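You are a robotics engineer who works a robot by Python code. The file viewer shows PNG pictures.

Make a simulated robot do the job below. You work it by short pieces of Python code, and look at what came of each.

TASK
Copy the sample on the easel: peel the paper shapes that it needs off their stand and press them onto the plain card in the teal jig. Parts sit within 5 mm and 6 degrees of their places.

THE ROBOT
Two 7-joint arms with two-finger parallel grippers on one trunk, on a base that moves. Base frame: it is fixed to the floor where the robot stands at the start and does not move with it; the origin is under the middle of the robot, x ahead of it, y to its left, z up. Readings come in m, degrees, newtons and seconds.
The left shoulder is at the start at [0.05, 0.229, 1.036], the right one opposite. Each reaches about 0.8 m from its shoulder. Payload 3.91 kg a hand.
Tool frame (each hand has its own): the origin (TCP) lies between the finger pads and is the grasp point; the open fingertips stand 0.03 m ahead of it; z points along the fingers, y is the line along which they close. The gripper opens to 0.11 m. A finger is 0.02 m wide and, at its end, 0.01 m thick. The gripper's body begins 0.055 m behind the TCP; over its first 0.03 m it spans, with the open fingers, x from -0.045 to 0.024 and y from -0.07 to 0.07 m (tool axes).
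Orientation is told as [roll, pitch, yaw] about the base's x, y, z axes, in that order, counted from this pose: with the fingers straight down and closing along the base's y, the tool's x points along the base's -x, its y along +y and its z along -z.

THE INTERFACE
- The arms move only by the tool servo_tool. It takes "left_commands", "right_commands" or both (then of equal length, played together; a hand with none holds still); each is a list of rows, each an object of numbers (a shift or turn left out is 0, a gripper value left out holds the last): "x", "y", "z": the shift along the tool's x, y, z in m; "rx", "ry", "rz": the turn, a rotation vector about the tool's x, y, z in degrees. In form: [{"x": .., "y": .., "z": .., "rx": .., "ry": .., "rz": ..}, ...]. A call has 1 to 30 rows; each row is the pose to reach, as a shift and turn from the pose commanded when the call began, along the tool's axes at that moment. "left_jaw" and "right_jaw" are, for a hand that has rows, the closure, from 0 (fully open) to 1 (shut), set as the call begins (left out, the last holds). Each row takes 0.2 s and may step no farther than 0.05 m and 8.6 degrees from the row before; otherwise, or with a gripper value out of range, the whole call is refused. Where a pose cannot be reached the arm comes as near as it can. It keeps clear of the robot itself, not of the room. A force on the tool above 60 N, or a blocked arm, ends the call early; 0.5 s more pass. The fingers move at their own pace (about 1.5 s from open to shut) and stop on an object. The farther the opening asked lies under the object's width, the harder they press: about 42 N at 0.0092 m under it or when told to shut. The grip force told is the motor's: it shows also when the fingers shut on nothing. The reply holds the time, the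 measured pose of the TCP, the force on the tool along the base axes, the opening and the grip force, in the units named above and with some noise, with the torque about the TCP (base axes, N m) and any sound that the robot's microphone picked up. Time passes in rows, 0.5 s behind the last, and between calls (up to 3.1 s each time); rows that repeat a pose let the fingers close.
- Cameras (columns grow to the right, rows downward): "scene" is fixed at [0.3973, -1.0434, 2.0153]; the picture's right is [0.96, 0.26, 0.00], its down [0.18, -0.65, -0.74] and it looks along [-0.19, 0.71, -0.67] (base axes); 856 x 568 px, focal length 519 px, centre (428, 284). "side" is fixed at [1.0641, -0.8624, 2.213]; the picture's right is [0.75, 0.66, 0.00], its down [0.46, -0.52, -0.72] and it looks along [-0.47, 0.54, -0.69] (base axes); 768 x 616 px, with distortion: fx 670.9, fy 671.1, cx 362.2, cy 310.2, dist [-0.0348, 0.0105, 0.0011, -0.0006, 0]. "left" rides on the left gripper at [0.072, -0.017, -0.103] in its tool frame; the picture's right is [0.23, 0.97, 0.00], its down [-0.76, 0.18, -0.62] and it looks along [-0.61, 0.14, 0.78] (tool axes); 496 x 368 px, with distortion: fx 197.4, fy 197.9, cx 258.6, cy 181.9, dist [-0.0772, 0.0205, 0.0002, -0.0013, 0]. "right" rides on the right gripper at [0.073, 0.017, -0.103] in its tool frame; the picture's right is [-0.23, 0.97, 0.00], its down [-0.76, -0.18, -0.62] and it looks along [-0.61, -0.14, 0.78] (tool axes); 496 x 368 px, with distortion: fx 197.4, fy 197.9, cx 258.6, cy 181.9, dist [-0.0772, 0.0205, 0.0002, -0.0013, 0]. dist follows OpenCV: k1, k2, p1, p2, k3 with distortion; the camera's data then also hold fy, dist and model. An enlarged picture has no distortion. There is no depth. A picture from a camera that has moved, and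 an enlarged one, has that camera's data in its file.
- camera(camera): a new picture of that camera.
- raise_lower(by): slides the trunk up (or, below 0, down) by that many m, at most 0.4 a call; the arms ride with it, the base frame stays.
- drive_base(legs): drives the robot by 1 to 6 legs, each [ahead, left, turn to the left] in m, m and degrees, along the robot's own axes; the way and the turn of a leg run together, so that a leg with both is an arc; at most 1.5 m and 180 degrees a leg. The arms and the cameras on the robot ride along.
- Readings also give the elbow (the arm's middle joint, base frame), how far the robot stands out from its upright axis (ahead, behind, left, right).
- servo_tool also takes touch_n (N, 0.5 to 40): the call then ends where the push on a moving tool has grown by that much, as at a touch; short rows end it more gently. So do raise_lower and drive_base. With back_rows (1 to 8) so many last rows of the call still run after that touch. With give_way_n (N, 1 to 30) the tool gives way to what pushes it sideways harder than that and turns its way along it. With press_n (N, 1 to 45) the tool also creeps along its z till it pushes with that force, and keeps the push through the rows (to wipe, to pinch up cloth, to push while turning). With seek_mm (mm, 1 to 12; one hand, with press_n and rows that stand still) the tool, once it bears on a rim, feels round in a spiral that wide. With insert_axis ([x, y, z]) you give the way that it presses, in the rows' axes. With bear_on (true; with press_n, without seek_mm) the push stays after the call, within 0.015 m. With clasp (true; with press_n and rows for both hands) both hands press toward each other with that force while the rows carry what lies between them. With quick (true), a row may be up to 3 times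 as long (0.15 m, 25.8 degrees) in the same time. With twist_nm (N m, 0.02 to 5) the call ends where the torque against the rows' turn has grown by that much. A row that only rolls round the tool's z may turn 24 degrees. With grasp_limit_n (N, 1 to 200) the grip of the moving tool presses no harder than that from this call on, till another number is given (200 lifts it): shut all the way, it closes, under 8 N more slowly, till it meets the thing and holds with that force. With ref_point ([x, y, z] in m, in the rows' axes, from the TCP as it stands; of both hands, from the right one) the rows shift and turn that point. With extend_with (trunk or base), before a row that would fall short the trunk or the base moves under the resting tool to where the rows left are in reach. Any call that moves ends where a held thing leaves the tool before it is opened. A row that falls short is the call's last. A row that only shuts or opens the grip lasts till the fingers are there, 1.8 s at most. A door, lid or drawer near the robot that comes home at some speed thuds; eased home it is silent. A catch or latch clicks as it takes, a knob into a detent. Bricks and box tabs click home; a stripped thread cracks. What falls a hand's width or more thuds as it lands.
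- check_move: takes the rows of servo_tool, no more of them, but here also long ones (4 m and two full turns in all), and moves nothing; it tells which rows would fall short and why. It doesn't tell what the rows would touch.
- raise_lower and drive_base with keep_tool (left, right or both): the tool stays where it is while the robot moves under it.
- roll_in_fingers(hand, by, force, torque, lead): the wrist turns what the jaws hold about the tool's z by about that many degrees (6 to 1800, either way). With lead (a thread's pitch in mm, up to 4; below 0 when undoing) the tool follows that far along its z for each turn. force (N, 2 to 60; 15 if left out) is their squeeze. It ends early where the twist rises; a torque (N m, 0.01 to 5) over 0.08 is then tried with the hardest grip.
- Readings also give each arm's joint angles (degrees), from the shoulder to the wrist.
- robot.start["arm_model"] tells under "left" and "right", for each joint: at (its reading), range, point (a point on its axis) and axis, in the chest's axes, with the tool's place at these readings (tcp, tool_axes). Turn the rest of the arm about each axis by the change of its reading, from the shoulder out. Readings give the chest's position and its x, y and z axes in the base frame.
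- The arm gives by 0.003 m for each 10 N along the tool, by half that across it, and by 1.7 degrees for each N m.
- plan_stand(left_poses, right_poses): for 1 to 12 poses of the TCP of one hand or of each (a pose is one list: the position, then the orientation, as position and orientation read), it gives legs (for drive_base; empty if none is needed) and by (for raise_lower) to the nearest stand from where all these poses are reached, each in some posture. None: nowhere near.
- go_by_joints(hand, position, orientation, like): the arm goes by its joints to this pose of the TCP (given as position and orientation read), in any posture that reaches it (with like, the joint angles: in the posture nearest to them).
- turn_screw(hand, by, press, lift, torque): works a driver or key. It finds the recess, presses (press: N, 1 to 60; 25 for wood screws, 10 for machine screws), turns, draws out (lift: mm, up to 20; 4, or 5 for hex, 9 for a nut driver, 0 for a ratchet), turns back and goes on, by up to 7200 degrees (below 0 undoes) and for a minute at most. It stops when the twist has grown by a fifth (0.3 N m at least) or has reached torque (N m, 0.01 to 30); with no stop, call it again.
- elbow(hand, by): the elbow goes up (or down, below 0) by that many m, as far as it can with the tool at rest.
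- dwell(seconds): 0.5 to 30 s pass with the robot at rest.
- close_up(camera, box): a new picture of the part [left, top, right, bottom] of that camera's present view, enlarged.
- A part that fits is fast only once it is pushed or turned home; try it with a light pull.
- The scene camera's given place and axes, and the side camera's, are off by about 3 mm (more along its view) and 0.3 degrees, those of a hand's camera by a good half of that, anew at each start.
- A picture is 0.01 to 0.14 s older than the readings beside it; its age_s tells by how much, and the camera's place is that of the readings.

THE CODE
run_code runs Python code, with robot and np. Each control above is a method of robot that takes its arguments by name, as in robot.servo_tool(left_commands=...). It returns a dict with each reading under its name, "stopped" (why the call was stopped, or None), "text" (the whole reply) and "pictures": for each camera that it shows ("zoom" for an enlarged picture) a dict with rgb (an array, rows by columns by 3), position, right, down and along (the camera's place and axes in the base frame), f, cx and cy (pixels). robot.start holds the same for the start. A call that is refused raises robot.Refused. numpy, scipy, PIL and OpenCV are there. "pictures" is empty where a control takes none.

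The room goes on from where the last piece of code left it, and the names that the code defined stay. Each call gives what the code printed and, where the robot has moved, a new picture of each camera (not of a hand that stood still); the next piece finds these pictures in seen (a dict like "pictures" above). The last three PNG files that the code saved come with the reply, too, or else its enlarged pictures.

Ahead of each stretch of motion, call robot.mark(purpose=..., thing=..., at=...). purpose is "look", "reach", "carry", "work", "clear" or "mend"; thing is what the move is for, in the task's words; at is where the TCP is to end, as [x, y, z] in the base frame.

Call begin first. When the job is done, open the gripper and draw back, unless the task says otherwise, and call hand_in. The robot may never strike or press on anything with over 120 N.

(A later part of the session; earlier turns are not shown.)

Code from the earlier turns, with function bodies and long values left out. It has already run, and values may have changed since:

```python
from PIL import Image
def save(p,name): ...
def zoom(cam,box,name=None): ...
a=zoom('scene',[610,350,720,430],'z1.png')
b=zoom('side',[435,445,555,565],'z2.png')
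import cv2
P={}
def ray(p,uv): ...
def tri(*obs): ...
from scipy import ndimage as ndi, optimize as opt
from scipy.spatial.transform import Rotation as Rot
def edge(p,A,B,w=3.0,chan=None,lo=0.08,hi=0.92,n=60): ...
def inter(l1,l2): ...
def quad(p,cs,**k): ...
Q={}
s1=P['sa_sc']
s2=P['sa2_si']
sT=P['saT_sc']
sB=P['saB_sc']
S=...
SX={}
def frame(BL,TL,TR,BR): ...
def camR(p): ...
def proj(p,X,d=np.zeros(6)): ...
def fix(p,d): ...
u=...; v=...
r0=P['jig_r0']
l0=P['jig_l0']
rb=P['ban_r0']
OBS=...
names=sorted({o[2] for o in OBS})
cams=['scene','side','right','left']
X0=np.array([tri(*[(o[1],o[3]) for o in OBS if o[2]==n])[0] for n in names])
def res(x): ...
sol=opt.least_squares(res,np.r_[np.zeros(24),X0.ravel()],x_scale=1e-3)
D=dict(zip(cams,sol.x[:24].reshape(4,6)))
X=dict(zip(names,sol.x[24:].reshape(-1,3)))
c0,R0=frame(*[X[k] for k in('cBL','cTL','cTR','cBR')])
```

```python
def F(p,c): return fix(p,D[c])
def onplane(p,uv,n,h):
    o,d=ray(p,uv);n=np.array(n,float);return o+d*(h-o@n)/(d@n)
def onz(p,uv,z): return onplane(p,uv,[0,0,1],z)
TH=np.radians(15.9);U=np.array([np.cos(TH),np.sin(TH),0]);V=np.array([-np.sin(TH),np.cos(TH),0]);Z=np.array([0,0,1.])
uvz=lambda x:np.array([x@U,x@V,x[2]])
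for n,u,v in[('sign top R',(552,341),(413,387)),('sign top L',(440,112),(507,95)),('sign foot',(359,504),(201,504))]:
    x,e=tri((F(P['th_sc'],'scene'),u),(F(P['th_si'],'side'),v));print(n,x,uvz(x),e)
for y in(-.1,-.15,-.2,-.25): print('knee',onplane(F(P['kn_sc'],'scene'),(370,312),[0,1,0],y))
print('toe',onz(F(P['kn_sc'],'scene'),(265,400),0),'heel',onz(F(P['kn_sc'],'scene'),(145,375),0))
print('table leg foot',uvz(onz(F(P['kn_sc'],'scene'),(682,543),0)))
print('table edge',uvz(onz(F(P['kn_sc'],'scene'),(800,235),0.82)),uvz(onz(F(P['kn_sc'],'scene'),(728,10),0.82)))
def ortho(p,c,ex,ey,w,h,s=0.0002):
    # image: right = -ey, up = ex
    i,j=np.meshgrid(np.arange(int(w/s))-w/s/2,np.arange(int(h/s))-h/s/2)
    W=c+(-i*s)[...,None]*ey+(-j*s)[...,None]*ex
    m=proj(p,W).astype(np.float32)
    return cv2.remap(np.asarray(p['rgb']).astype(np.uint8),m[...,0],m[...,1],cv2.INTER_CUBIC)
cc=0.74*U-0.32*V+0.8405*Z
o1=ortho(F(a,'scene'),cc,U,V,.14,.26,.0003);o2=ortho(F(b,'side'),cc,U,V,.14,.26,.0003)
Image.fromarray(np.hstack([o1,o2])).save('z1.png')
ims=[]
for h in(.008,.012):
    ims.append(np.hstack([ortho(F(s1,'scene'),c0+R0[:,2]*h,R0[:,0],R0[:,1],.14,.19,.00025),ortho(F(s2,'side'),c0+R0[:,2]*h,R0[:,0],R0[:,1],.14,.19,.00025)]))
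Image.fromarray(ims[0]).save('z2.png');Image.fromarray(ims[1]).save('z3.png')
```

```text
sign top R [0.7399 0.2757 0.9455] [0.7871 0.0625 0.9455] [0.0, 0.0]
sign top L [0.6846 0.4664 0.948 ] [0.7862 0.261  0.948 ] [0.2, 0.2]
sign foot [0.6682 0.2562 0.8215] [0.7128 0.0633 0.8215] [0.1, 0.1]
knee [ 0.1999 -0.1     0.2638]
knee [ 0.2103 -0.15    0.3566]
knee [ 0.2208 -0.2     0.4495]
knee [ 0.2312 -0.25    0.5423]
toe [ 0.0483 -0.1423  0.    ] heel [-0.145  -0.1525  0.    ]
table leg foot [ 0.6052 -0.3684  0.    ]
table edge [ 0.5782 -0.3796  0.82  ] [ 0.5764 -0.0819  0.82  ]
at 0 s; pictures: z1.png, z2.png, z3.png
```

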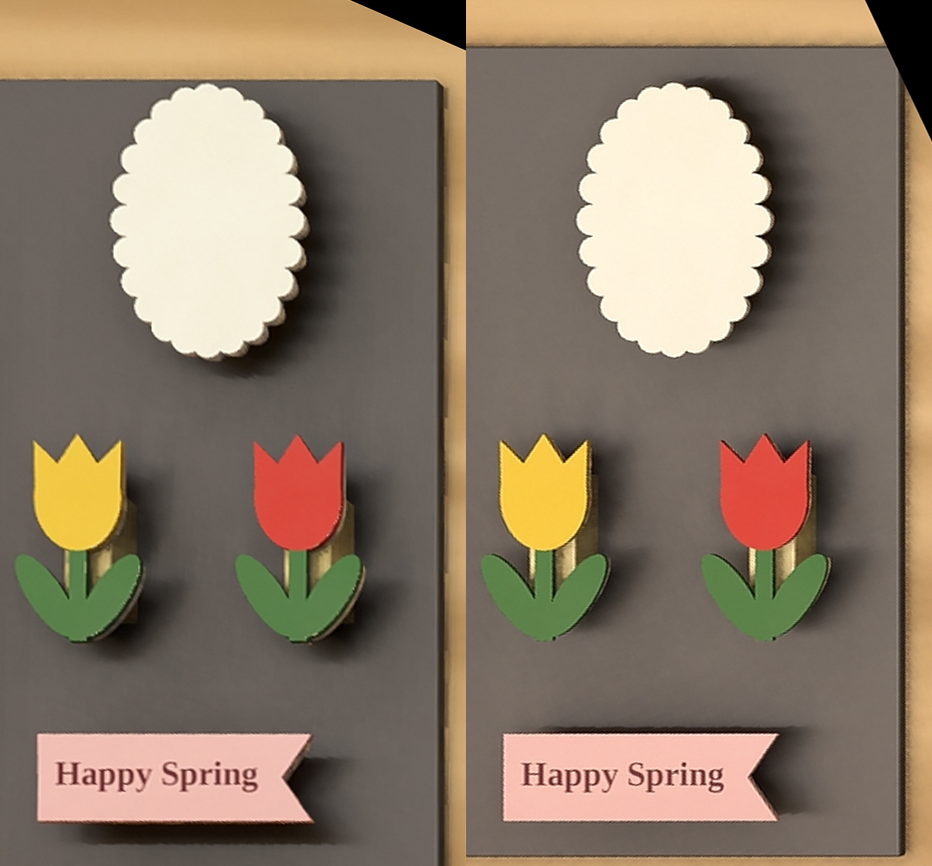

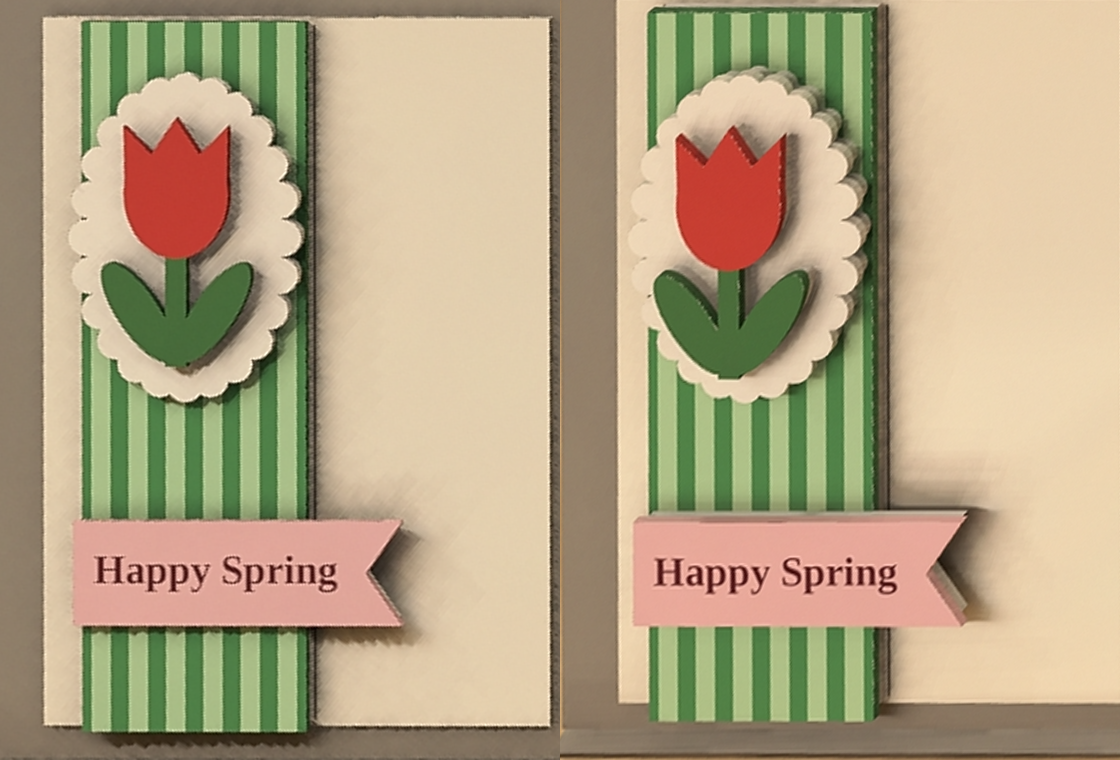

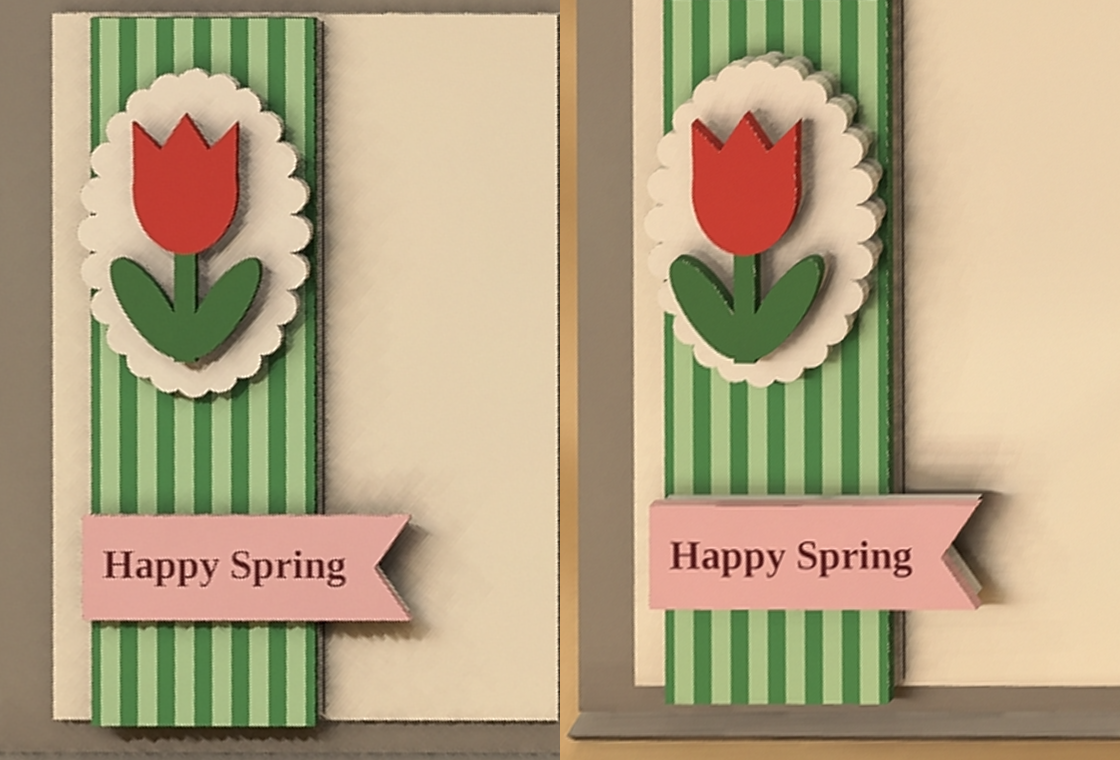

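```python
AM=robot.start['arm_model']['right']
def fk(q,M=AM):
    R=np.eye(3);t=np.zeros(3);pts=[]
    for i in range(7):
        p=np.array(M['point'][i]);ax=np.array(M['axis'][i]);pts.append(R@p+t)
        Ri=Rot.from_rotvec(ax/np.linalg.norm(ax)*np.radians(q[i]-M['at'][i])).as_matrix()
        t=t+R@(p-Ri@p);R=R@Ri
    return R@np.array(M['tcp'])+t,R@np.array(M['tool_axes']).T,pts
R00=np.diag([-1.,1,-1])
def Rz(a): return Rot.from_euler('z',a,degrees=True).as_matrix()
def ori(rpy): return Rot.from_euler('xyz',rpy,degrees=True).as_matrix()@R00
rng=np.array(AM['range'])
def ik(p,R,q0):
    f=lambda q:np.r_[(fk(q)[0]-p)*1000,Rot.from_matrix(fk(q)[1]@R.T).as_rotvec()*300,(q-q0)*0.003]
    s=opt.least_squares(f,np.clip(q0,rng[:,0]+1,rng[:,1]-1),bounds=(rng[:,0],rng[:,1]));return s.x,np.linalg.norm(s.fun[:6])
cC,RC=frame(X['BL'],X['TL'],X['TR'],X['BR']);print('card',uvz(cC),np.degrees(np.arctan2(RC[1,0],RC[0,0])))
cS,RS=frame(X['S1'],X['S2'],X['S3'],X['S4']);print('strip',uvz(cS),np.degrees(np.arctan2(RS[1,0],RS[0,0])))
for l in([(142,175),(562,169)],[(178,276),(608,269)]): print('guide',[(RC.T@(onz(F(P['jig_sc'],'scene'),q,cC[2])-cC)*1000).round(1) for q in l])
W=lambda u,v,z:u*U+v*V+z*Z
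poses=[('strip',W(.729,-.187,.868),0),('card',W(.719,-.05,.862),0),('cardtop',W(.79,-.05,.865),0),('cardbot',W(.65,-.05,.9),0),('oval',W(.804,-.312,.868),0),('tulip',W(.726,-.339,.868),0),('ban',W(.637,-.302,.868),-90),('banpl',W(.67,-.06,.9),-90)]
for bu,bv,hd in[(.22,-.03,30),(.26,0,16)]:
    B=W(bu,bv,1.036);q=np.array(AM['at']);print(B,hd)
    for n,p,y in poses:
        q,e=ik(Rz(-hd)@(p-B),Rz(15.9+y-hd)@R00,q);print(n,q.round(0),round(e,2),uvz(Rz(hd)@fk(q)[2][3]+B))
print(robot.plan_stand(right_poses=[[*map(float,p),0,0,15.9+y] for n,p,y in poses])['text'])
```

```text
card [ 0.7189 -0.0371  0.8309] 15.930423010179695
strip [ 0.7291 -0.187   0.8405] 16.1504629146683
guide [array([-87. ,  51.5,   0. ]), array([87.5, 51.4, -0. ])]
guide [array([-86.8,  -5. ,   0. ]), array([87.4, -4.6, -0. ])]
[0.2198 0.0314 1.036 ] 30
strip [  93.   57.  -90.  104.  -88.   92. -120.] 0.0 [ 0.5636 -0.4377  1.0451]
card [  92.   35.  -90.   96.  -88.   91. -105.] 0.0 [ 0.6202 -0.3339  1.0455]
cardtop [  92.   30.  -90.   77.  -88.   91. -119.] 0.0 [ 0.6282 -0.3033  1.0466]
cardbot [ 97.  38. -88. 110. -83.  94. -93.] 0.0 [ 0.6141 -0.3475  1.0658]
oval [  94.   63.  -91.   82.  -89.   92. -147.] 0.0 [ 0.5428 -0.4604  1.0453]
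tulip [  94.   78.  -91.  102.  -88.   93. -142.] 0.0 [ 0.4788 -0.5093  1.0417]
ban [ 95.  86. -90. 124. -87.  93. -37.] 0.0 [ 0.4399 -0.5282  1.0393]
banpl [ 97.  39. -89. 107. -83.  94.  -7.] 0.0 [ 0.6113 -0.3541  1.0688]
[0.2501 0.0712 1.036 ] 16
strip [  92.   44.  -89.  100.  -88.   92. -123.] 0.0 [ 0.5491 -0.4275  1.0447]
card [  92.   22.  -89.   94.  -88.   91. -109.] 0.0 [ 0.6047 -0.328   1.0441]
cardtop [  92.   16.  -89.   74.  -89.   92. -122.] 0.0 [ 0.614  -0.2936  1.0456]
cardbot [ 96.  26. -86. 109. -83.  94. -96.] 0.0 [ 0.5969 -0.345   1.0663]
oval [  93.   48.  -90.   77.  -89.   92. -150.] 0.0 [ 0.5342 -0.4441  1.046 ]
tulip [  93.   63.  -90.   98.  -88.   93. -145.] 0.0 [ 0.4696 -0.4955  1.0441]
ban [ 94.  72. -90. 121. -87.  92. -41.] 0.0 [ 0.427  -0.5167  1.0441]
banpl [ 97.  27. -89. 106. -82.  93. -11.] 0.0 [ 0.5939 -0.3503  1.0732]
legs: [[0.225, 0.075, 0.0], [0.0, 0.0, 30.0]]
by: 0.0
at 0 s; pictures: scene, side
```

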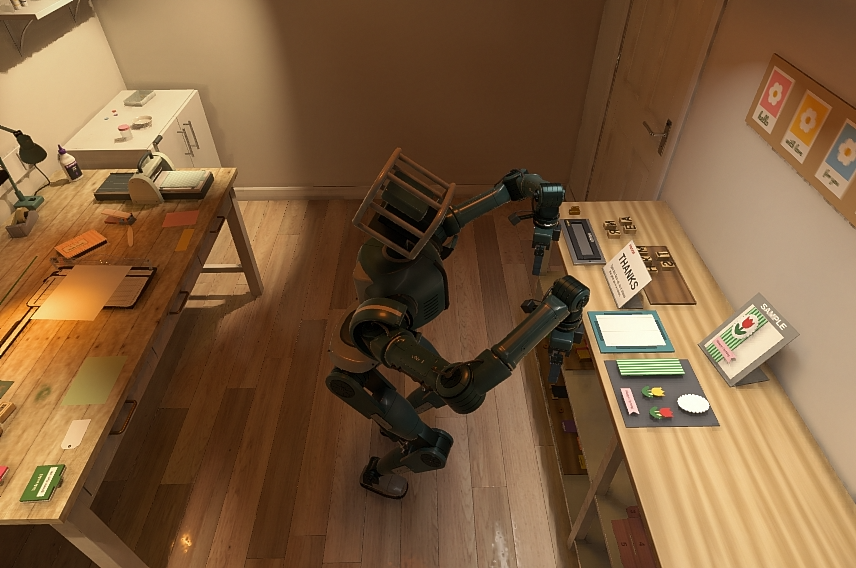

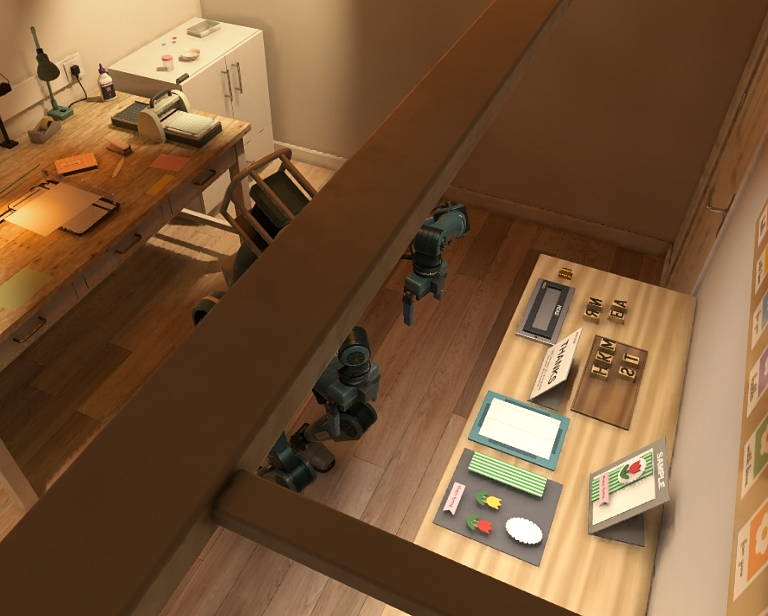

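```python
robot.mark(purpose='reach',thing='striped paper strip on the stand',at=[0.73,0.085,1.08])
r=robot.drive_base(legs=[[0.224,-0.022,30]])
print(r['text'])
```

```text
t: 2.1
left_position: [0.4921, 0.3511, 1.0925]
left_orientation: [0.1, -0.1, 30.1]
left_contact_force: [0.4, -0.2, -0.7]
left_ft_torque: [0.02, 0.02, 0.01]
left_opening: 0.11
left_grasp_force: 0.1
left_joint angles: [113.2, 33.8, -73.5, 97.4, -64.9, 115.2, -107.8]
left_elbow: [0.2828, 0.5156, 1.1476]
right_position: [0.7321, 0.0928, 1.0797]
right_orientation: [-0.1, 0.0, 30.0]
right_contact_force: [-0.3, 0.8, -0.3]
right_ft_torque: [0.0, 0.01, -0.03]
right_opening: 0.11
right_grasp_force: 0.1
right_joint angles: [112.2, 37.9, -79.7, 83.3, -74.0, 115.2, -129.3]
right_elbow: [0.6704, -0.168, 1.136]
trunk travel left (down, up): [-0.256, 0.247]
robot x, y, heading: [0.2144, 0.0335, 30.0]
stands out: [0.52, 0.295, 0.453, 0.472]
chest position: [0.2185, 0.0366, 1.035]
chest axes: [[0.8658, 0.5003, -0.0002], [-0.5003, 0.8658, 0.0], [0.0002, 0.0001, 1.0]]
at 2 s; pictures: scene, right, left, side
```

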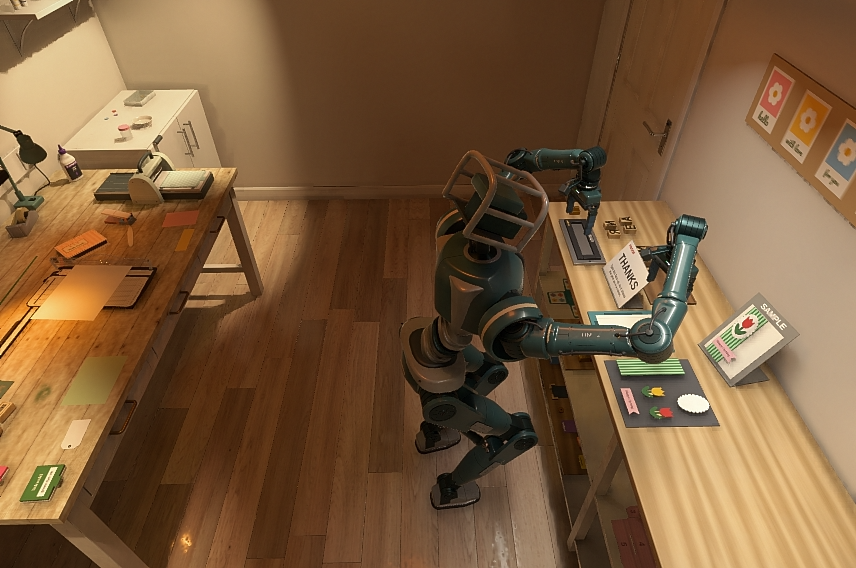

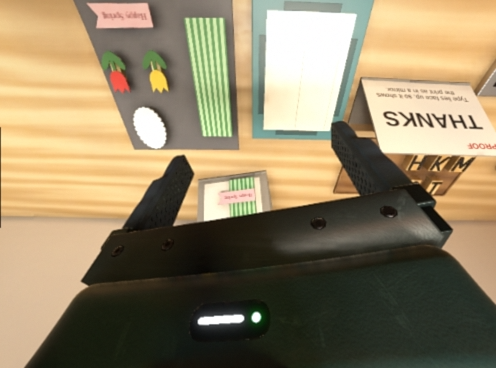

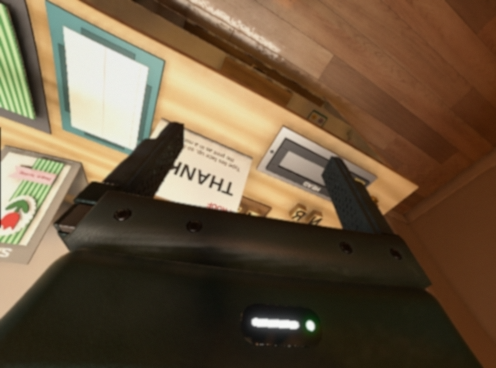

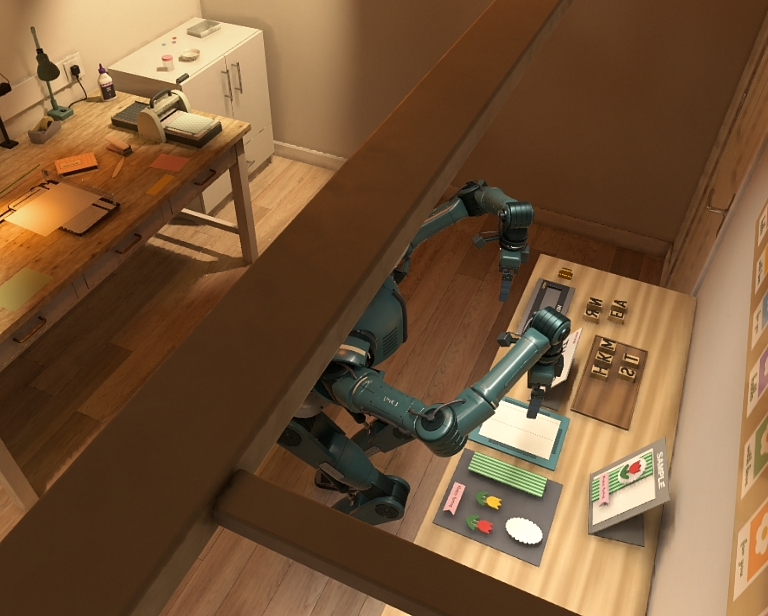

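```python
last=r
P['card_r1']=zoom('right',[175,0,375,148],'z1.png')
P['sh_r1']=zoom('right',[70,0,240,155],'z2.png')
P['card_l1']=zoom('left',[0,15,180,160],'z3.png')
for k,c in(('card_r1','right'),('sh_r1','right'),('card_l1','left')):
    print({k:v for k,v in P[k].items() if k!='rgb'})
    print({n:proj(P[k],X[n],D[c]).round(1).tolist() for n in names if n[0].isupper()})
rr=robot.camera(camera='right');print(rr['text'],rr.keys())
```

```text
{'position': array([0.6597, 0.071 , 1.1837]), 'right': array([-0.2895,  0.9572,  0.0012]), 'down': array([0.7483, 0.2256, 0.6238]), 'along': array([ 0.5968,  0.1814, -0.7816]), 'f': 451.6, 'cx': 205.8, 'cy': 446.4, 'age_s': 0.101}
{'B1': [-66.7, 10.6], 'B2': [-50.9, 72.4], 'B3': [-193.6, 69.2], 'B4': [-218.6, 7.0], 'B5': [-189.6, 39.6], 'BL': [443.1, 38.5], 'BR': [224.0, 33.2], 'S1': [121.2, 53.0], 'S2': [143.8, 341.5], 'S3': [76.4, 341.2], 'S4': [24.2, 51.2], 'TL': [369.0, 328.5], 'TR': [215.2, 326.0]}
{'position': array([0.6597, 0.071 , 1.1837]), 'right': array([-0.2895,  0.9572,  0.0012]), 'down': array([0.7483, 0.2256, 0.6238]), 'along': array([ 0.5968,  0.1814, -0.7816]), 'f': 432.6, 'cx': 489.9, 'cy': 427.7, 'age_s': 0.101}
{'B1': [228.9, 10.2], 'B2': [244.0, 69.5], 'B3': [107.3, 66.3], 'B4': [83.4, 6.8], 'B5': [111.1, 38.0], 'BL': [717.2, 37.0], 'BR': [507.3, 31.9], 'S1': [408.9, 50.8], 'S2': [430.5, 327.2], 'S3': [365.9, 326.9], 'S4': [316.0, 49.1], 'TL': [646.3, 314.7], 'TR': [498.9, 312.4]}
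{'position': array([0.438 , 0.3003, 1.1951]), 'right': array([-0.685 ,  0.7286, -0.0016]), 'down': array([0.5691, 0.5365, 0.6232]), 'along': array([ 0.4549,  0.426 , -0.7821]), 'f': 464.0, 'cx': 651.1, 'cy': 420.7, 'age_s': 0.094}
{'B1': [-259.7, -191.7], 'B2': [-227.9, -118.7], 'B3': [-484.9, -243.7], 'B4': [-538.4, -333.9], 'B5': [-478.8, -271.1], 'BL': [381.5, 139.6], 'BR': [157.6, 25.8], 'S1': [20.0, -17.7], 'S2': [89.0, 264.0], 'S3': [-2.7, 230.5], 'S4': [-114.1, -83.8], 'TL': [353.8, 345.8], 'TR': [186.2, 281.7]}
taken dict_keys(['stopped', 'text', 'taken', 'pictures'])
at 2 s; pictures: z1.png, z2.png, z3.png
```

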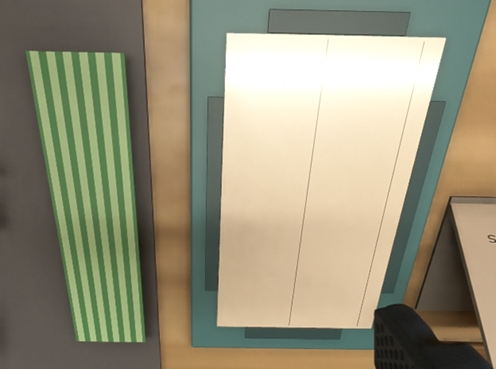

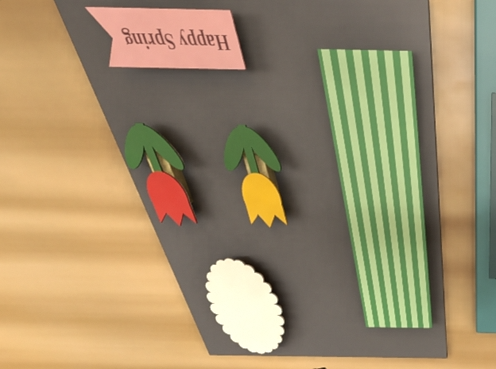

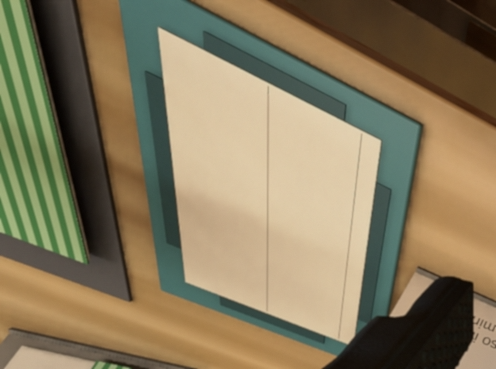

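```python
def addq(c,p,ns,init=None,w=4):
    u=np.array([proj(p,X[n],D[c]) for n in ns]) if init is None else init
    u=quad(p,u,w=w);u=quad(p,u,w=1.5)
    for n,q in zip(ns,u): OBS.append((c,p,n,q))
    print(ns,u.round(1).tolist())
addq('right',P['card_r1'],['BL','TL','TR','BR'],[(445,37),(371,328),(217,326),(227,33)],2)
addq('right',P['card_r1'],['S1','S2','S3','S4'],[(124,52),(145,341),(78,341),(26,51)],2)
addq('right',P['sh_r1'],['B1','B2','B3','B5','B4'],[(231,10),(246,69),(109,66),(112,37),(85,7)],2)
addq('left',P['card_l1'],['BL','TL','TR','BR'],[(381,140),(353,346),(186,282),(158,27)],2)
def bundle():
    global D,X
    names=sorted({o[2] for o in OBS})
    X0=np.array([X[n] if n in X else tri(*[(F(o[1],o[0]),o[3]) for o in OBS if o[2]==n])[0] for n in names])
    views=sorted({(o[0],tuple(o[1]['position'])) for o in OBS if o[0] in('left','right')});nv=len(views)
    def res(x):
        D=x[:24].reshape(4,6);E=x[24:24+6*nv].reshape(nv,6);X=dict(zip(names,x[24+6*nv:].reshape(-1,3)));r=[]
        for c,p,n,uv in OBS:
            d=D[cams.index(c)]
            if c in('left','right'): d=d+E[views.index((c,tuple(p['position'])))]
            r+=list((proj(p,X[n],d)-uv)/(0.7 if p['f']<2000 else 1.0 if p['f']<4000 else 1.8))
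        for i in range(4):
            s=1 if i<2 else .6
            r+=list(D[i,:3]/(np.array([.003,.003,.005])*s))+list(D[i,3:]/(np.radians(.3)*s))
        r+=list((E[:,:3]/.0003).ravel())+list((E[:,3:]/np.radians(.06)).ravel())
        for g in (['BL','TL','TR','BR'],['S1','S2','S3','S4','B1','B2','B3','B4','B5'],['cBL','cBR'],['cTL','cTR']):
            z=np.array([X[n][2] for n in g]);r+=list((z-z.mean())/.0002)
        return np.array(r)
    sol=opt.least_squares(res,np.r_[np.array([D[c] for c in cams]).ravel(),np.zeros(6*nv),X0.ravel()],x_scale=1e-3,max_nfev=8)
    D=dict(zip(cams,sol.x[:24].reshape(4,6)));X=dict(zip(names,sol.x[24+6*nv:].reshape(-1,3)))
    sd=np.sqrt(np.diag(np.linalg.inv(sol.jac.T@sol.jac)))
    print('cost',sol.cost)
    for c in cams: print(c,D[c][:3]*1000,np.degrees(D[c][3:]))
    for i,n in enumerate(names):
        if n[0].isupper(): print(n,uvz(X[n]),(sd[24+6*nv:].reshape(-1,3)[i]*1000).round(1))
bundle()
# commanded pose bookkeeping
CP=np.array(last['right_position'],float);CR=ori([-0.05,0,30.0])
def rows_for(pts,Rs):
    out=[]
    for p,R in zip(pts,Rs):
        d=CR.T@(p-CP);w=Rot.from_matrix(CR.T@R).as_rotvec(degrees=True)
        out.append(dict(zip(('x','y','z','rx','ry','rz'),map(float,np.r_[d,w]))))
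    return out
def show(r):
    print('t',r['t'],'uvz',uvz(np.array(r['right_position'])),r['right_orientation'],'F',r['right_contact_force'],'T',r['right_ft_torque'],'open',r['right_opening'],'grip',r['right_grasp_force'],'stop',r['stopped'])
    for l in r['text'].split('\n'):
        if not l.startswith(('t:','left_','right_position','right_orientation','right_contact_force:','right_ft','right_opening','right_grasp','trunk','robot x','stands','chest axes','right_elbow')): print('  ',l)
def send(pts,Rs,opening=None,**k):
    global CP,CR,last
    if opening is not None: k['right_jaw']=float(np.clip(1-opening/0.11,0,1))
    r=robot.servo_tool(right_commands=rows_for(pts,Rs),**k);last=r;show(r)
    CP=np.array(pts[-1],float);CR=Rs[-1]
    return r
from math import comb
def path(ctrl,yaw=None,n=6,turn=(0,1)):
    C=np.array([CP]+[np.array(c,float) for c in ctrl]);m=len(C)-1
    R1=CR if yaw is None else Rz(yaw)@R00
    w=Rot.from_matrix(R1@CR.T).as_rotvec();pts=[];Rs=[]
    for i in range(1,n+1):
        s=i/n;s=0.5*s+0.5*(3*s*s-2*s**3) if m>1 else 3*s*s-2*s**3
        pts.append(sum(comb(m,j)*s**j*(1-s)**(m-j)*C[j] for j in range(m+1)))
        Rs.append(Rot.from_rotvec(w*np.clip((s-turn[0])/(turn[1]-turn[0]),0,1)).as_matrix()@CR)
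    return pts,Rs
def go(ctrl,yaw=None,n=6,turn=(0,1),**k): return send(*path(ctrl,yaw,n,turn),**k)
L=lambda p:[round(float(x),4) for x in p]
cS,RS=frame(X['S1'],X['S2'],X['S3'],X['S4']);yS=np.degrees(np.arctan2(RS[1,0],RS[0,0]));print(uvz(cS),yS)
assert abs(cS[2]-.8405)<.004
robot.mark(purpose='reach',thing='striped paper strip on the stand',at=L(cS+Z*.027))
r=go([cS+Z*.12,cS+Z*.048],yS,n=9,opening=.072)
```

```text
['BL', 'TL', 'TR', 'BR'] [[445.9, 37.2], [370.7, 328.2], [216.5, 326.0], [226.2, 32.4]]
['S1', 'S2', 'S3', 'S4'] [[123.8, 52.5], [145.2, 341.9], [80.3, 340.8], [24.4, 50.6]]
['B1', 'B2', 'B3', 'B5', 'B4'] [[229.9, 9.6], [245.5, 69.1], [108.6, 66.3], [112.1, 37.7], [83.9, 6.4]]
['BL', 'TL', 'TR', 'BR'] [[380.8, 140.1], [352.9, 346.1], [184.8, 281.8], [157.0, 25.9]]
cost 23.73949472902927
scene [-0.6357  1.2144  2.4054] [-0.0444 -0.2765  0.2906]
side [-0.7043 -2.3602 -3.776 ] [-0.0019  0.1426 -0.0799]
right [ 0.2578 -0.172   0.1837] [0.0507 0.1056 0.0381]
left [ 0.0277 -0.4787 -0.1607] [ 0.035  -0.0008 -0.161 ]
B1 [ 0.6236 -0.2603  0.8408] [1.5 1.2 2. ]
B2 [ 0.6498 -0.2604  0.8409] [1.5 1.2 2. ]
B3 [ 0.6498 -0.343   0.8408] [1.6 1.3 2. ]
B4 [ 0.6236 -0.3428  0.8408] [1.6 1.3 2. ]
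B5 [ 0.6368 -0.3339  0.8409] [1.6 1.3 2. ]
BL [0.6294 0.0272 0.8315] [1.3 1.  2.1]
BR [ 0.6294 -0.1002  0.8314] [1.4 1.1 2.1]
S1 [ 0.6395 -0.1589  0.8409] [1.4 1.1 2. ]
S2 [ 0.8179 -0.1581  0.8409] [1.7 1.3 2. ]
S3 [ 0.8186 -0.2127  0.8407] [1.7 1.3 2. ]
S4 [ 0.6396 -0.2146  0.8408] [1.5 1.2 2. ]
TL [0.8078 0.0273 0.8316] [1.6 1.2 2.1]
TR [ 0.8076 -0.1001  0.8315] [1.7 1.2 2.1]
[ 0.7289 -0.1861  0.8408] 16.342132195482563
t 4.3 uvz [ 0.7283 -0.186   0.8883] [-0.3, 0.0, 16.4] F [0.5, -0.9, -0.3] T [-0.04, 0.03, 0.0] open 0.072 grip 0.1 stop None
   right_joint angles: [103.2, 57.5, -99.3, 103.7, -82.8, 90.3, -120.7]
   right joints allow a turn about the tool's z of: [290.0, -50.0]
   chest position: [0.2189, 0.0367, 1.0352]
at 4 s; pictures: scene, right, side
```

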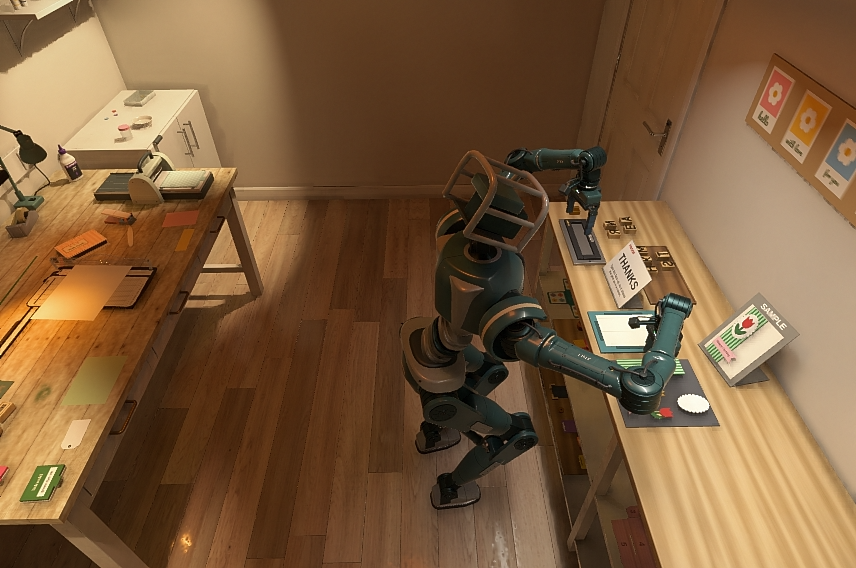

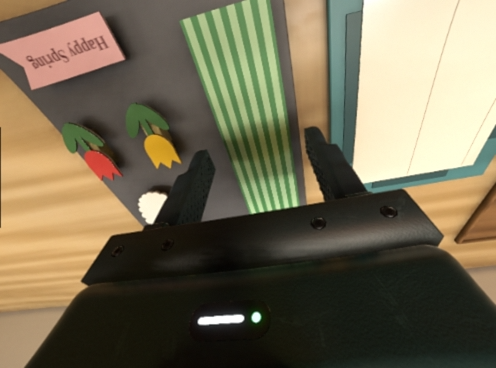

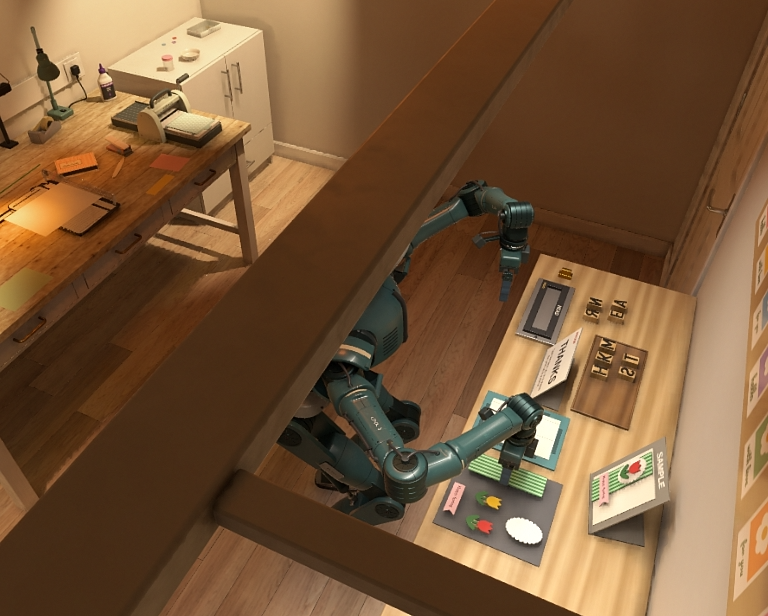

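```python
def tool(r=None):
    r=r or last;return np.array(r['right_position'],float),ori(r['right_orientation'])
def tips(r=None):
    r=r or last;p,R=tool(r);o=r['right_opening']/2
    return [np.array([p+R@[x,s*(o+y),.03] for x,y in((.01,0),(-.01,0),(-.01,.01),(.01,.01))]) for s in(1,-1)]
def overlay(p,c,polys,name,up=2,gamma=1.0,col=(255,0,255)):
    im=(255*(np.asarray(p['rgb'])/255.)**gamma).astype(np.uint8);im=cv2.resize(im,None,fx=up,fy=up,interpolation=cv2.INTER_CUBIC)
    for q in polys:
        m=(proj(p,np.array(q),D[c])+.5)*up-.5
        cv2.polylines(im,[np.round(m*16).astype(np.int32)],True,col,1,cv2.LINE_AA,4)
    Image.fromarray(im).save(name)
G=lambda *ns:[X[n] for n in ns]
polys=lambda:[G('S1','S2','S3','S4'),G('BL','TL','TR','BR'),G('B1','B2','B3','B5','B4')]+tips()
P['f_r2']=zoom('right',[170,105,350,225]);overlay(P['f_r2'],'right',polys(),'z1.png',gamma=.6)
P['f_si2']=zoom('side',[460,440,560,510]);overlay(P['f_si2'],'side',polys(),'z2.png',gamma=.7)
P['w_r2']=zoom('right',[0,0,280,200]);overlay(P['w_r2'],'right',polys(),'z3.png')
r2=last
```

```text
at 4 s; pictures: z1.png, z2.png, z3.png
```

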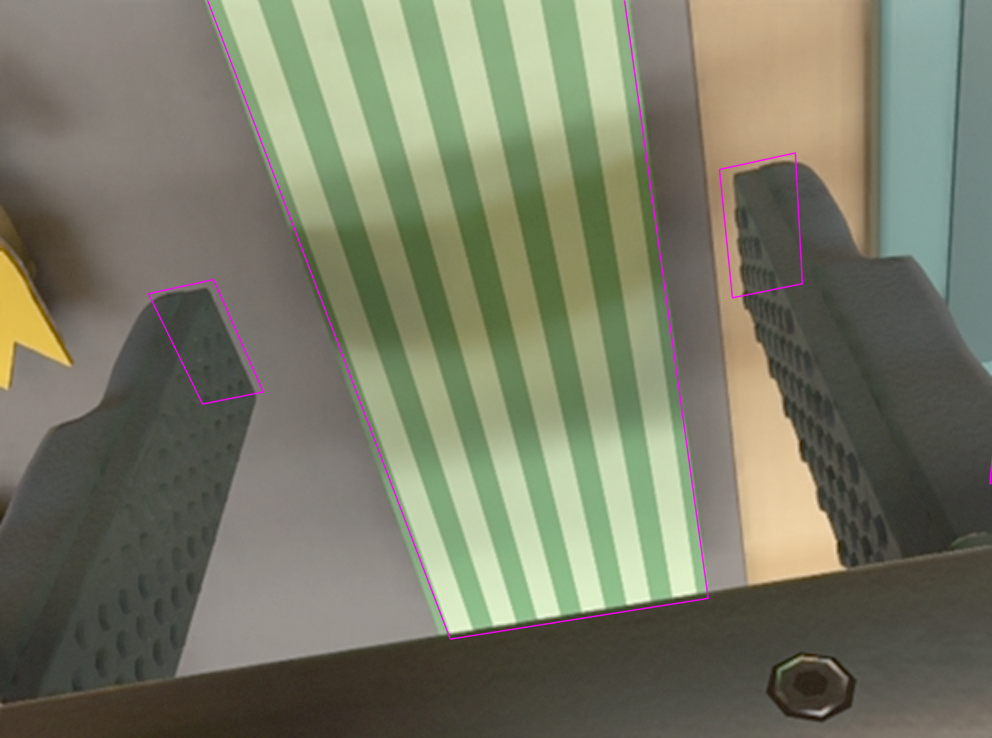

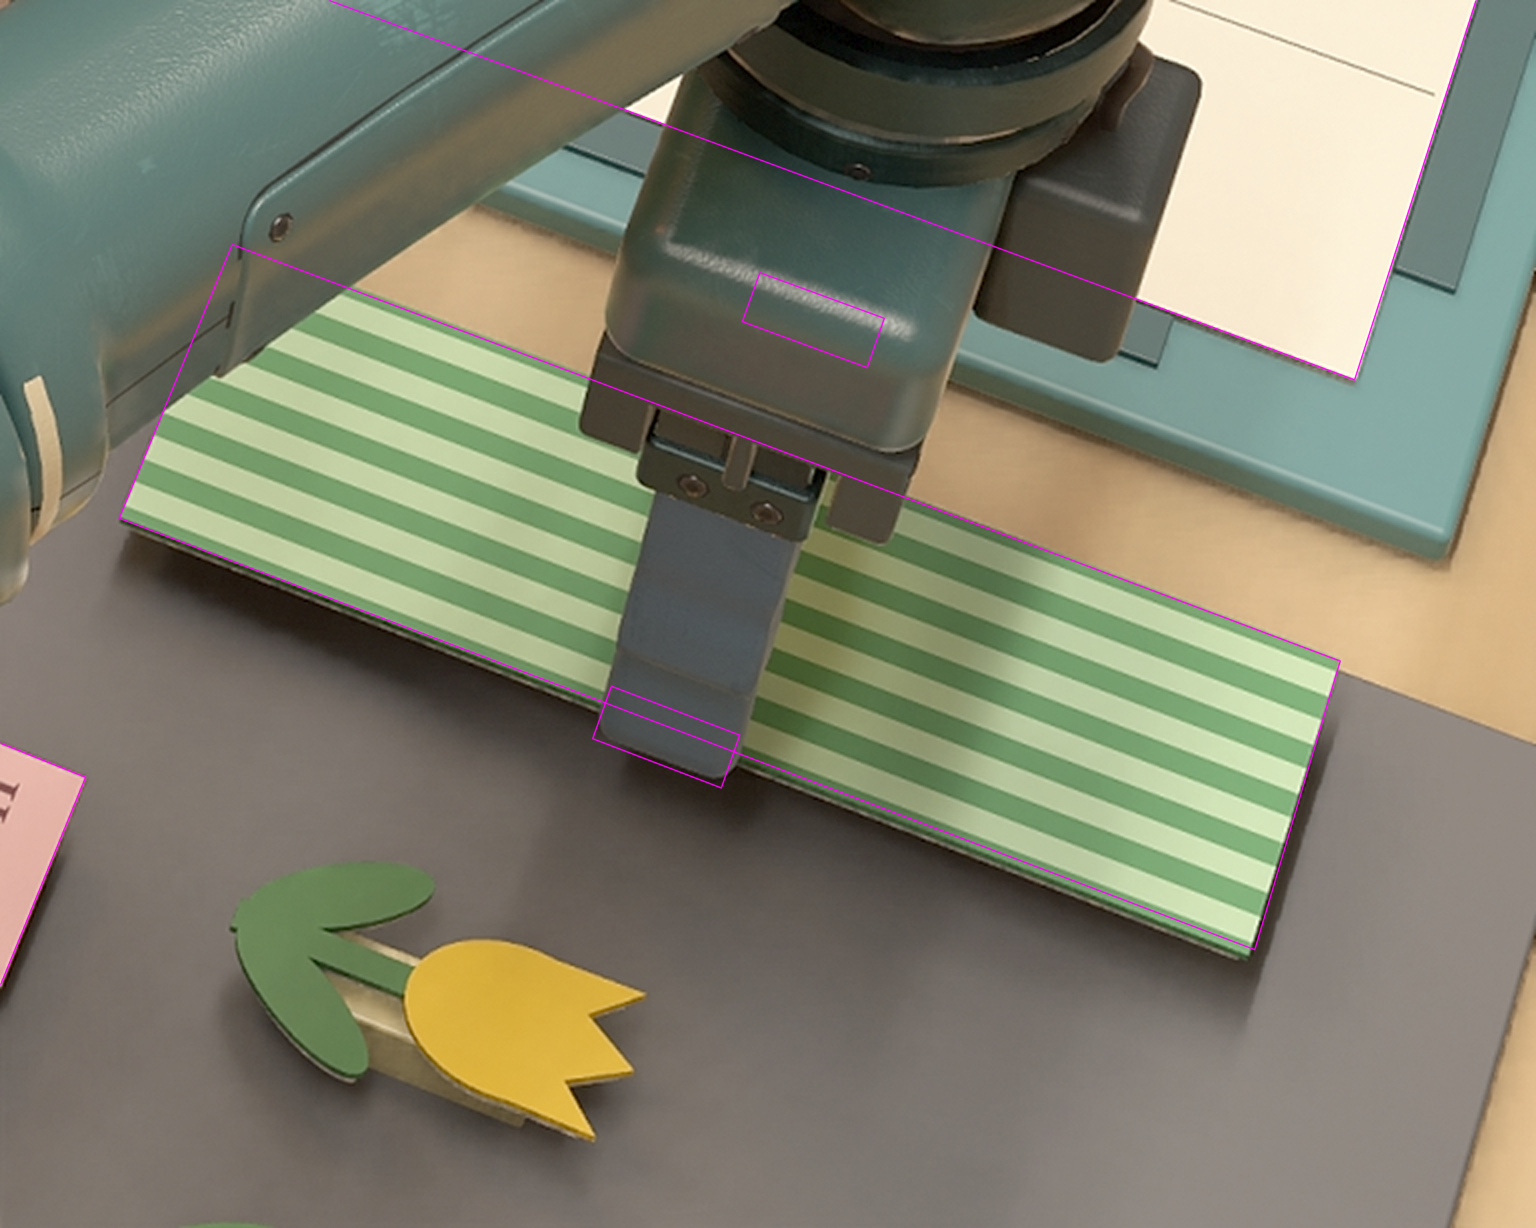

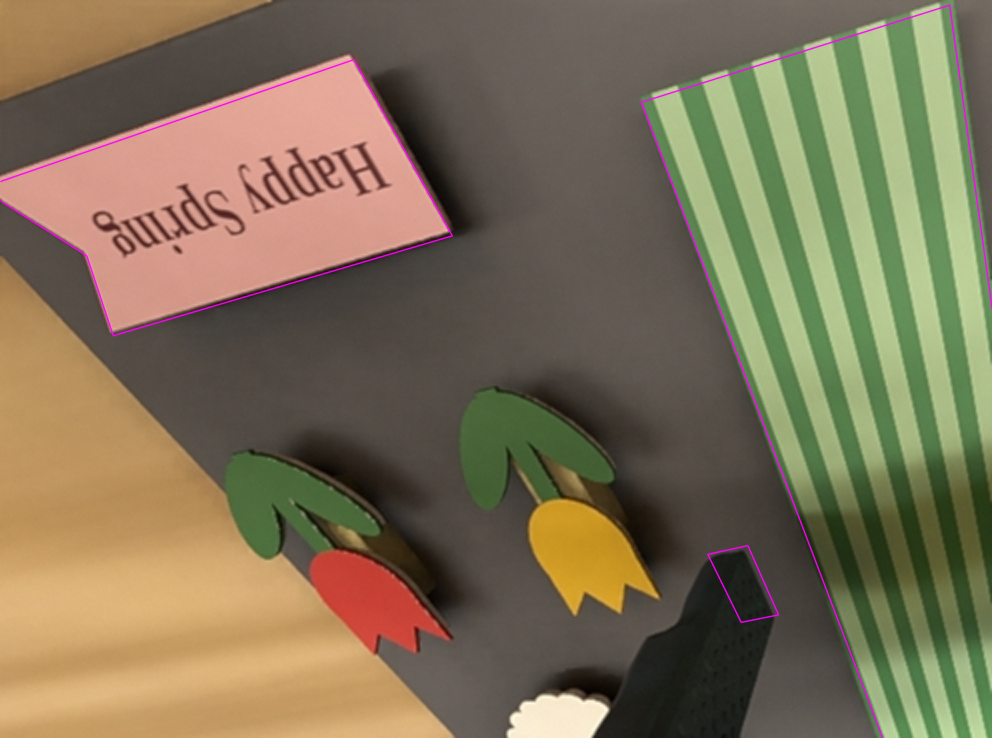

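```python
h=lambda q:(np.array(q,float)+.5)/2-.5
# remove strip corners biased by the inner stripes, refit them on greenness
def green(p):
    im=np.asarray(p['rgb']).astype(float)+8;g=np.clip((im[...,1]/im[...,0]-0.93)/0.25,0,1)
    return g
OBS=[o for o in OBS if not(o[2] in('S1','S2','S3','S4') and o[0]!='left')]
for n,u,v,w in zip(['S1','S2','S3','S4'],[(80,66),(519,58.5),(570,170.5),(119,177.5)],[(280.3,31.3),(648.7,168.8),(621,265.5),(244,122)],[(124.3,52.5),(145.5,341.7),(77.7,341),(25.3,50.6)]):
    OBS+=[('scene',a,n,u),('side',b,n,v),('right',P['card_r1'],n,w)]
w2=P['w_r2']
for n,q in(('B1',(350,55)),('B2',(450,231)),('B3',(112,331)),('B5',(85,254)),('S1',(951,0)),('S4',(640,97))): OBS.append(('right',w2,n,h(q)))
for n,u,v,q,q1 in(('T1',(467,412),(375,403),(452,636),(195.5,224)),('T2',(486,442),(371,429),(415,652),(179.5,225)),('T3',(493,473),(356,452),(374,654),(162,223))):
    OBS+=[('scene',a,n,u),('side',b,n,v),('right',w2,n,h(q)),('right',P['sh_r1'],n,q1)]
T2=tips(r2)
def extra(D,E,X,views):
    p=P['f_r2']
    pr=proj(p,np.array([T2[0][0],T2[0][1],T2[1][0],T2[1][1]]),D[2]).mean(0)
    r=list((pr-h((485,289.75)))/1.2)
    q=proj(P['f_si2'],(T2[1][2]+T2[1][3])/2+Z*.0005+V*.0005,D[1])
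    return r+list((q-h((661,759)))/1.5)
import inspect
def bundle():
    global D,X
    names=sorted({o[2] for o in OBS})
    X0=np.array([X[n] if n in X else tri(*[(F(o[1],o[0]),o[3]) for o in OBS if o[2]==n])[0] for n in names])
    views=sorted({(o[0],tuple(o[1]['position'])) for o in OBS if o[0] in('left','right')});nv=len(views)
    def res(x):
        D=x[:24].reshape(4,6);E=x[24:24+6*nv].reshape(nv,6);X=dict(zip(names,x[24+6*nv:].reshape(-1,3)));r=[]
        for c,p,n,uv in OBS:
            d=D[cams.index(c)]
            if c in('left','right'): d=d+E[views.index((c,tuple(p['position'])))]
            r+=list((proj(p,X[n],d)-uv)/(0.6 if p['f']<2000 else 1.0 if p['f']<4000 else 1.8))
        for i in range(4):
            s=1 if i<2 else .6
            r+=list(D[i,:3]/(np.array([.003,.003,.005])*s))+list(D[i,3:]/(np.radians(.3)*s))
        r+=list((E[:,:3]/.0003).ravel())+list((E[:,3:]/np.radians(.06)).ravel())
        for g in (['BL','TL','TR','BR'],['S1','S2','S3','S4','B1','B2','B3','B4','B5','T1','T2','T3'],['cBL','cBR'],['cTL','cTR']):
            z=np.array([X[n][2] for n in g]);r+=list((z-z.mean())/.0002)
        return np.array(r+extra(D,E,X,views))
    sol=opt.least_squares(res,np.r_[np.array([D[c] for c in cams]).ravel(),np.zeros(6*nv),X0.ravel()],x_scale=1e-3,max_nfev=5)
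    D=dict(zip(cams,sol.x[:24].reshape(4,6)));X=dict(zip(names,sol.x[24+6*nv:].reshape(-1,3)))
    sd=np.sqrt(np.diag(np.linalg.inv(sol.jac.T@sol.jac)))
    print('cost',sol.cost,sol.fun[-4:])
    for c in cams: print(c,D[c][:3]*1000,np.degrees(D[c][3:]))
    for i,n in enumerate(names):
        if n[0].isupper(): print(n,uvz(X[n]),(sd[24+6*nv:].reshape(-1,3)[i]*1000).round(1))
bundle()
zoom('right',[105,90,195,175],'z1.png')
zoom('scene',[640,385,720,428],'z2.png');
```

```text
cost 38.79889060503526 [-0.5951 -0.6368  0.8535 -0.346 ]
scene [-0.2704  0.5169  1.7814] [-0.0477 -0.3113  0.3779]
side [-0.8335 -1.8615 -3.0115] [ 0.0207  0.1412 -0.0085]
right [ 0.0121 -0.6823  0.2452] [0.0797 0.0934 0.0467]
left [ 0.2426 -1.0515  0.0635] [ 0.0577 -0.03   -0.1432]
B1 [ 0.6229 -0.2605  0.8405] [0.4 0.4 0.7]
B2 [ 0.649  -0.2605  0.8405] [0.4 0.4 0.7]
B3 [ 0.649  -0.343   0.8403] [0.4 0.4 0.7]
B4 [ 0.6228 -0.3428  0.8404] [0.4 0.4 0.7]
B5 [ 0.6362 -0.3341  0.8405] [0.4 0.4 0.7]
BL [0.6288 0.0271 0.831 ] [0.4 0.5 0.8]
BR [ 0.6287 -0.1002  0.8309] [0.4 0.4 0.7]
S1 [ 0.6388 -0.1587  0.8404] [0.4 0.4 0.7]
S2 [ 0.8173 -0.1583  0.8405] [0.5 0.5 0.7]
S3 [ 0.8177 -0.2138  0.8403] [0.5 0.5 0.7]
S4 [ 0.6388 -0.2146  0.8403] [0.4 0.4 0.7]
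T1 [ 0.737  -0.3257  0.8403] [0.4 0.5 0.7]
T2 [ 0.7389 -0.3388  0.8405] [0.4 0.5 0.7]
T3 [ 0.7371 -0.3515  0.8403] [0.4 0.5 0.7]
TL [0.8071 0.027  0.8312] [0.5 0.6 0.8]
TR [ 0.8069 -0.1003  0.8311] [0.5 0.5 0.8]
at 4 s; pictures: z1.png, z2.png
```

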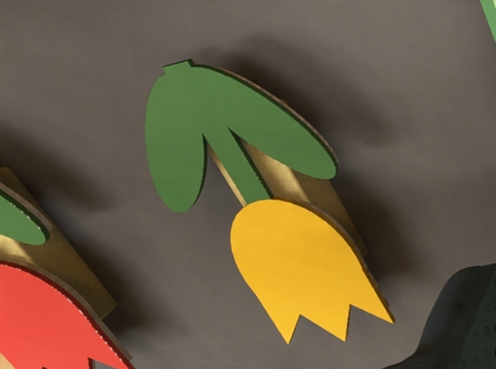

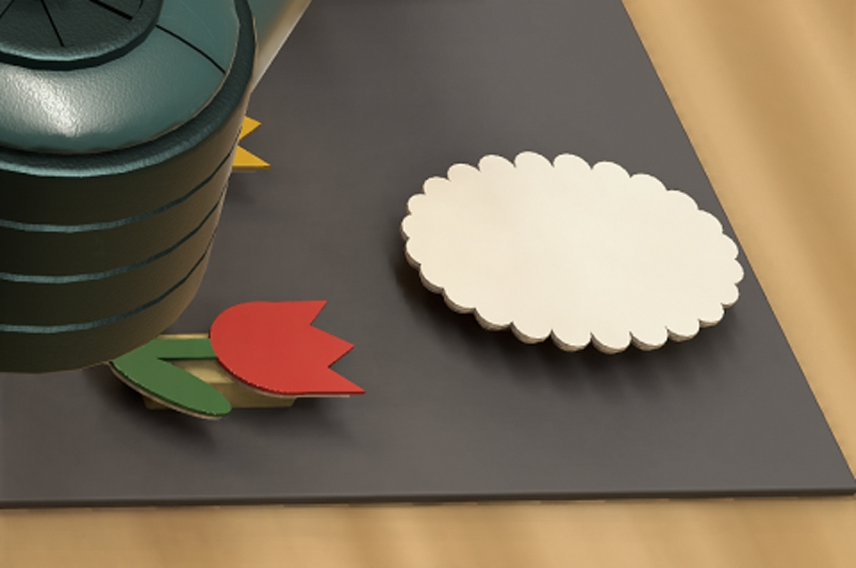

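```python
g=W(.7285,-.1864,.8675)
r=go([g],16.0,n=4)
r=send([CP],[CR],opening=0.0,grasp_limit_n=8)
P['f_r3']=zoom('right',[170,105,350,225]);overlay(P['f_r3'],'right',polys(),'z1.png',gamma=.6)
P['f_si3']=zoom('side',[480,455,540,500],'z2.png')
```

```text
t 5.4 uvz [ 0.7294 -0.1862  0.867 ] [-0.2, -0.1, 15.9] F [0.9, 0.2, 0.1] T [0.0, 0.03, 0.02] open 0.072 grip 0.0 stop None
   right_joint angles: [100.9, 57.8, -100.1, 104.1, -84.7, 87.9, -120.2]
   right joints allow a turn about the tool's z of: [290.0, -50.0]
   chest position: [0.2189, 0.0367, 1.0352]
t 6.7 uvz [ 0.7294 -0.1861  0.8669] [-0.2, -0.1, 15.9] F [0.4, -0.3, -0.6] T [0.0, -0.03, 0.01] open 0.0555 grip 6.7 stop None
   right_mean force: [0.09, 0.22, -0.02]
   right_joint angles: [100.9, 57.7, -100.1, 104.1, -84.7, 87.9, -120.1]
   right joints allow a turn about the tool's z of: [290.0, -50.0]
   chest position: [0.2189, 0.0367, 1.0352]
at 7 s; pictures: scene, right, side, z1.png, z2.png
```

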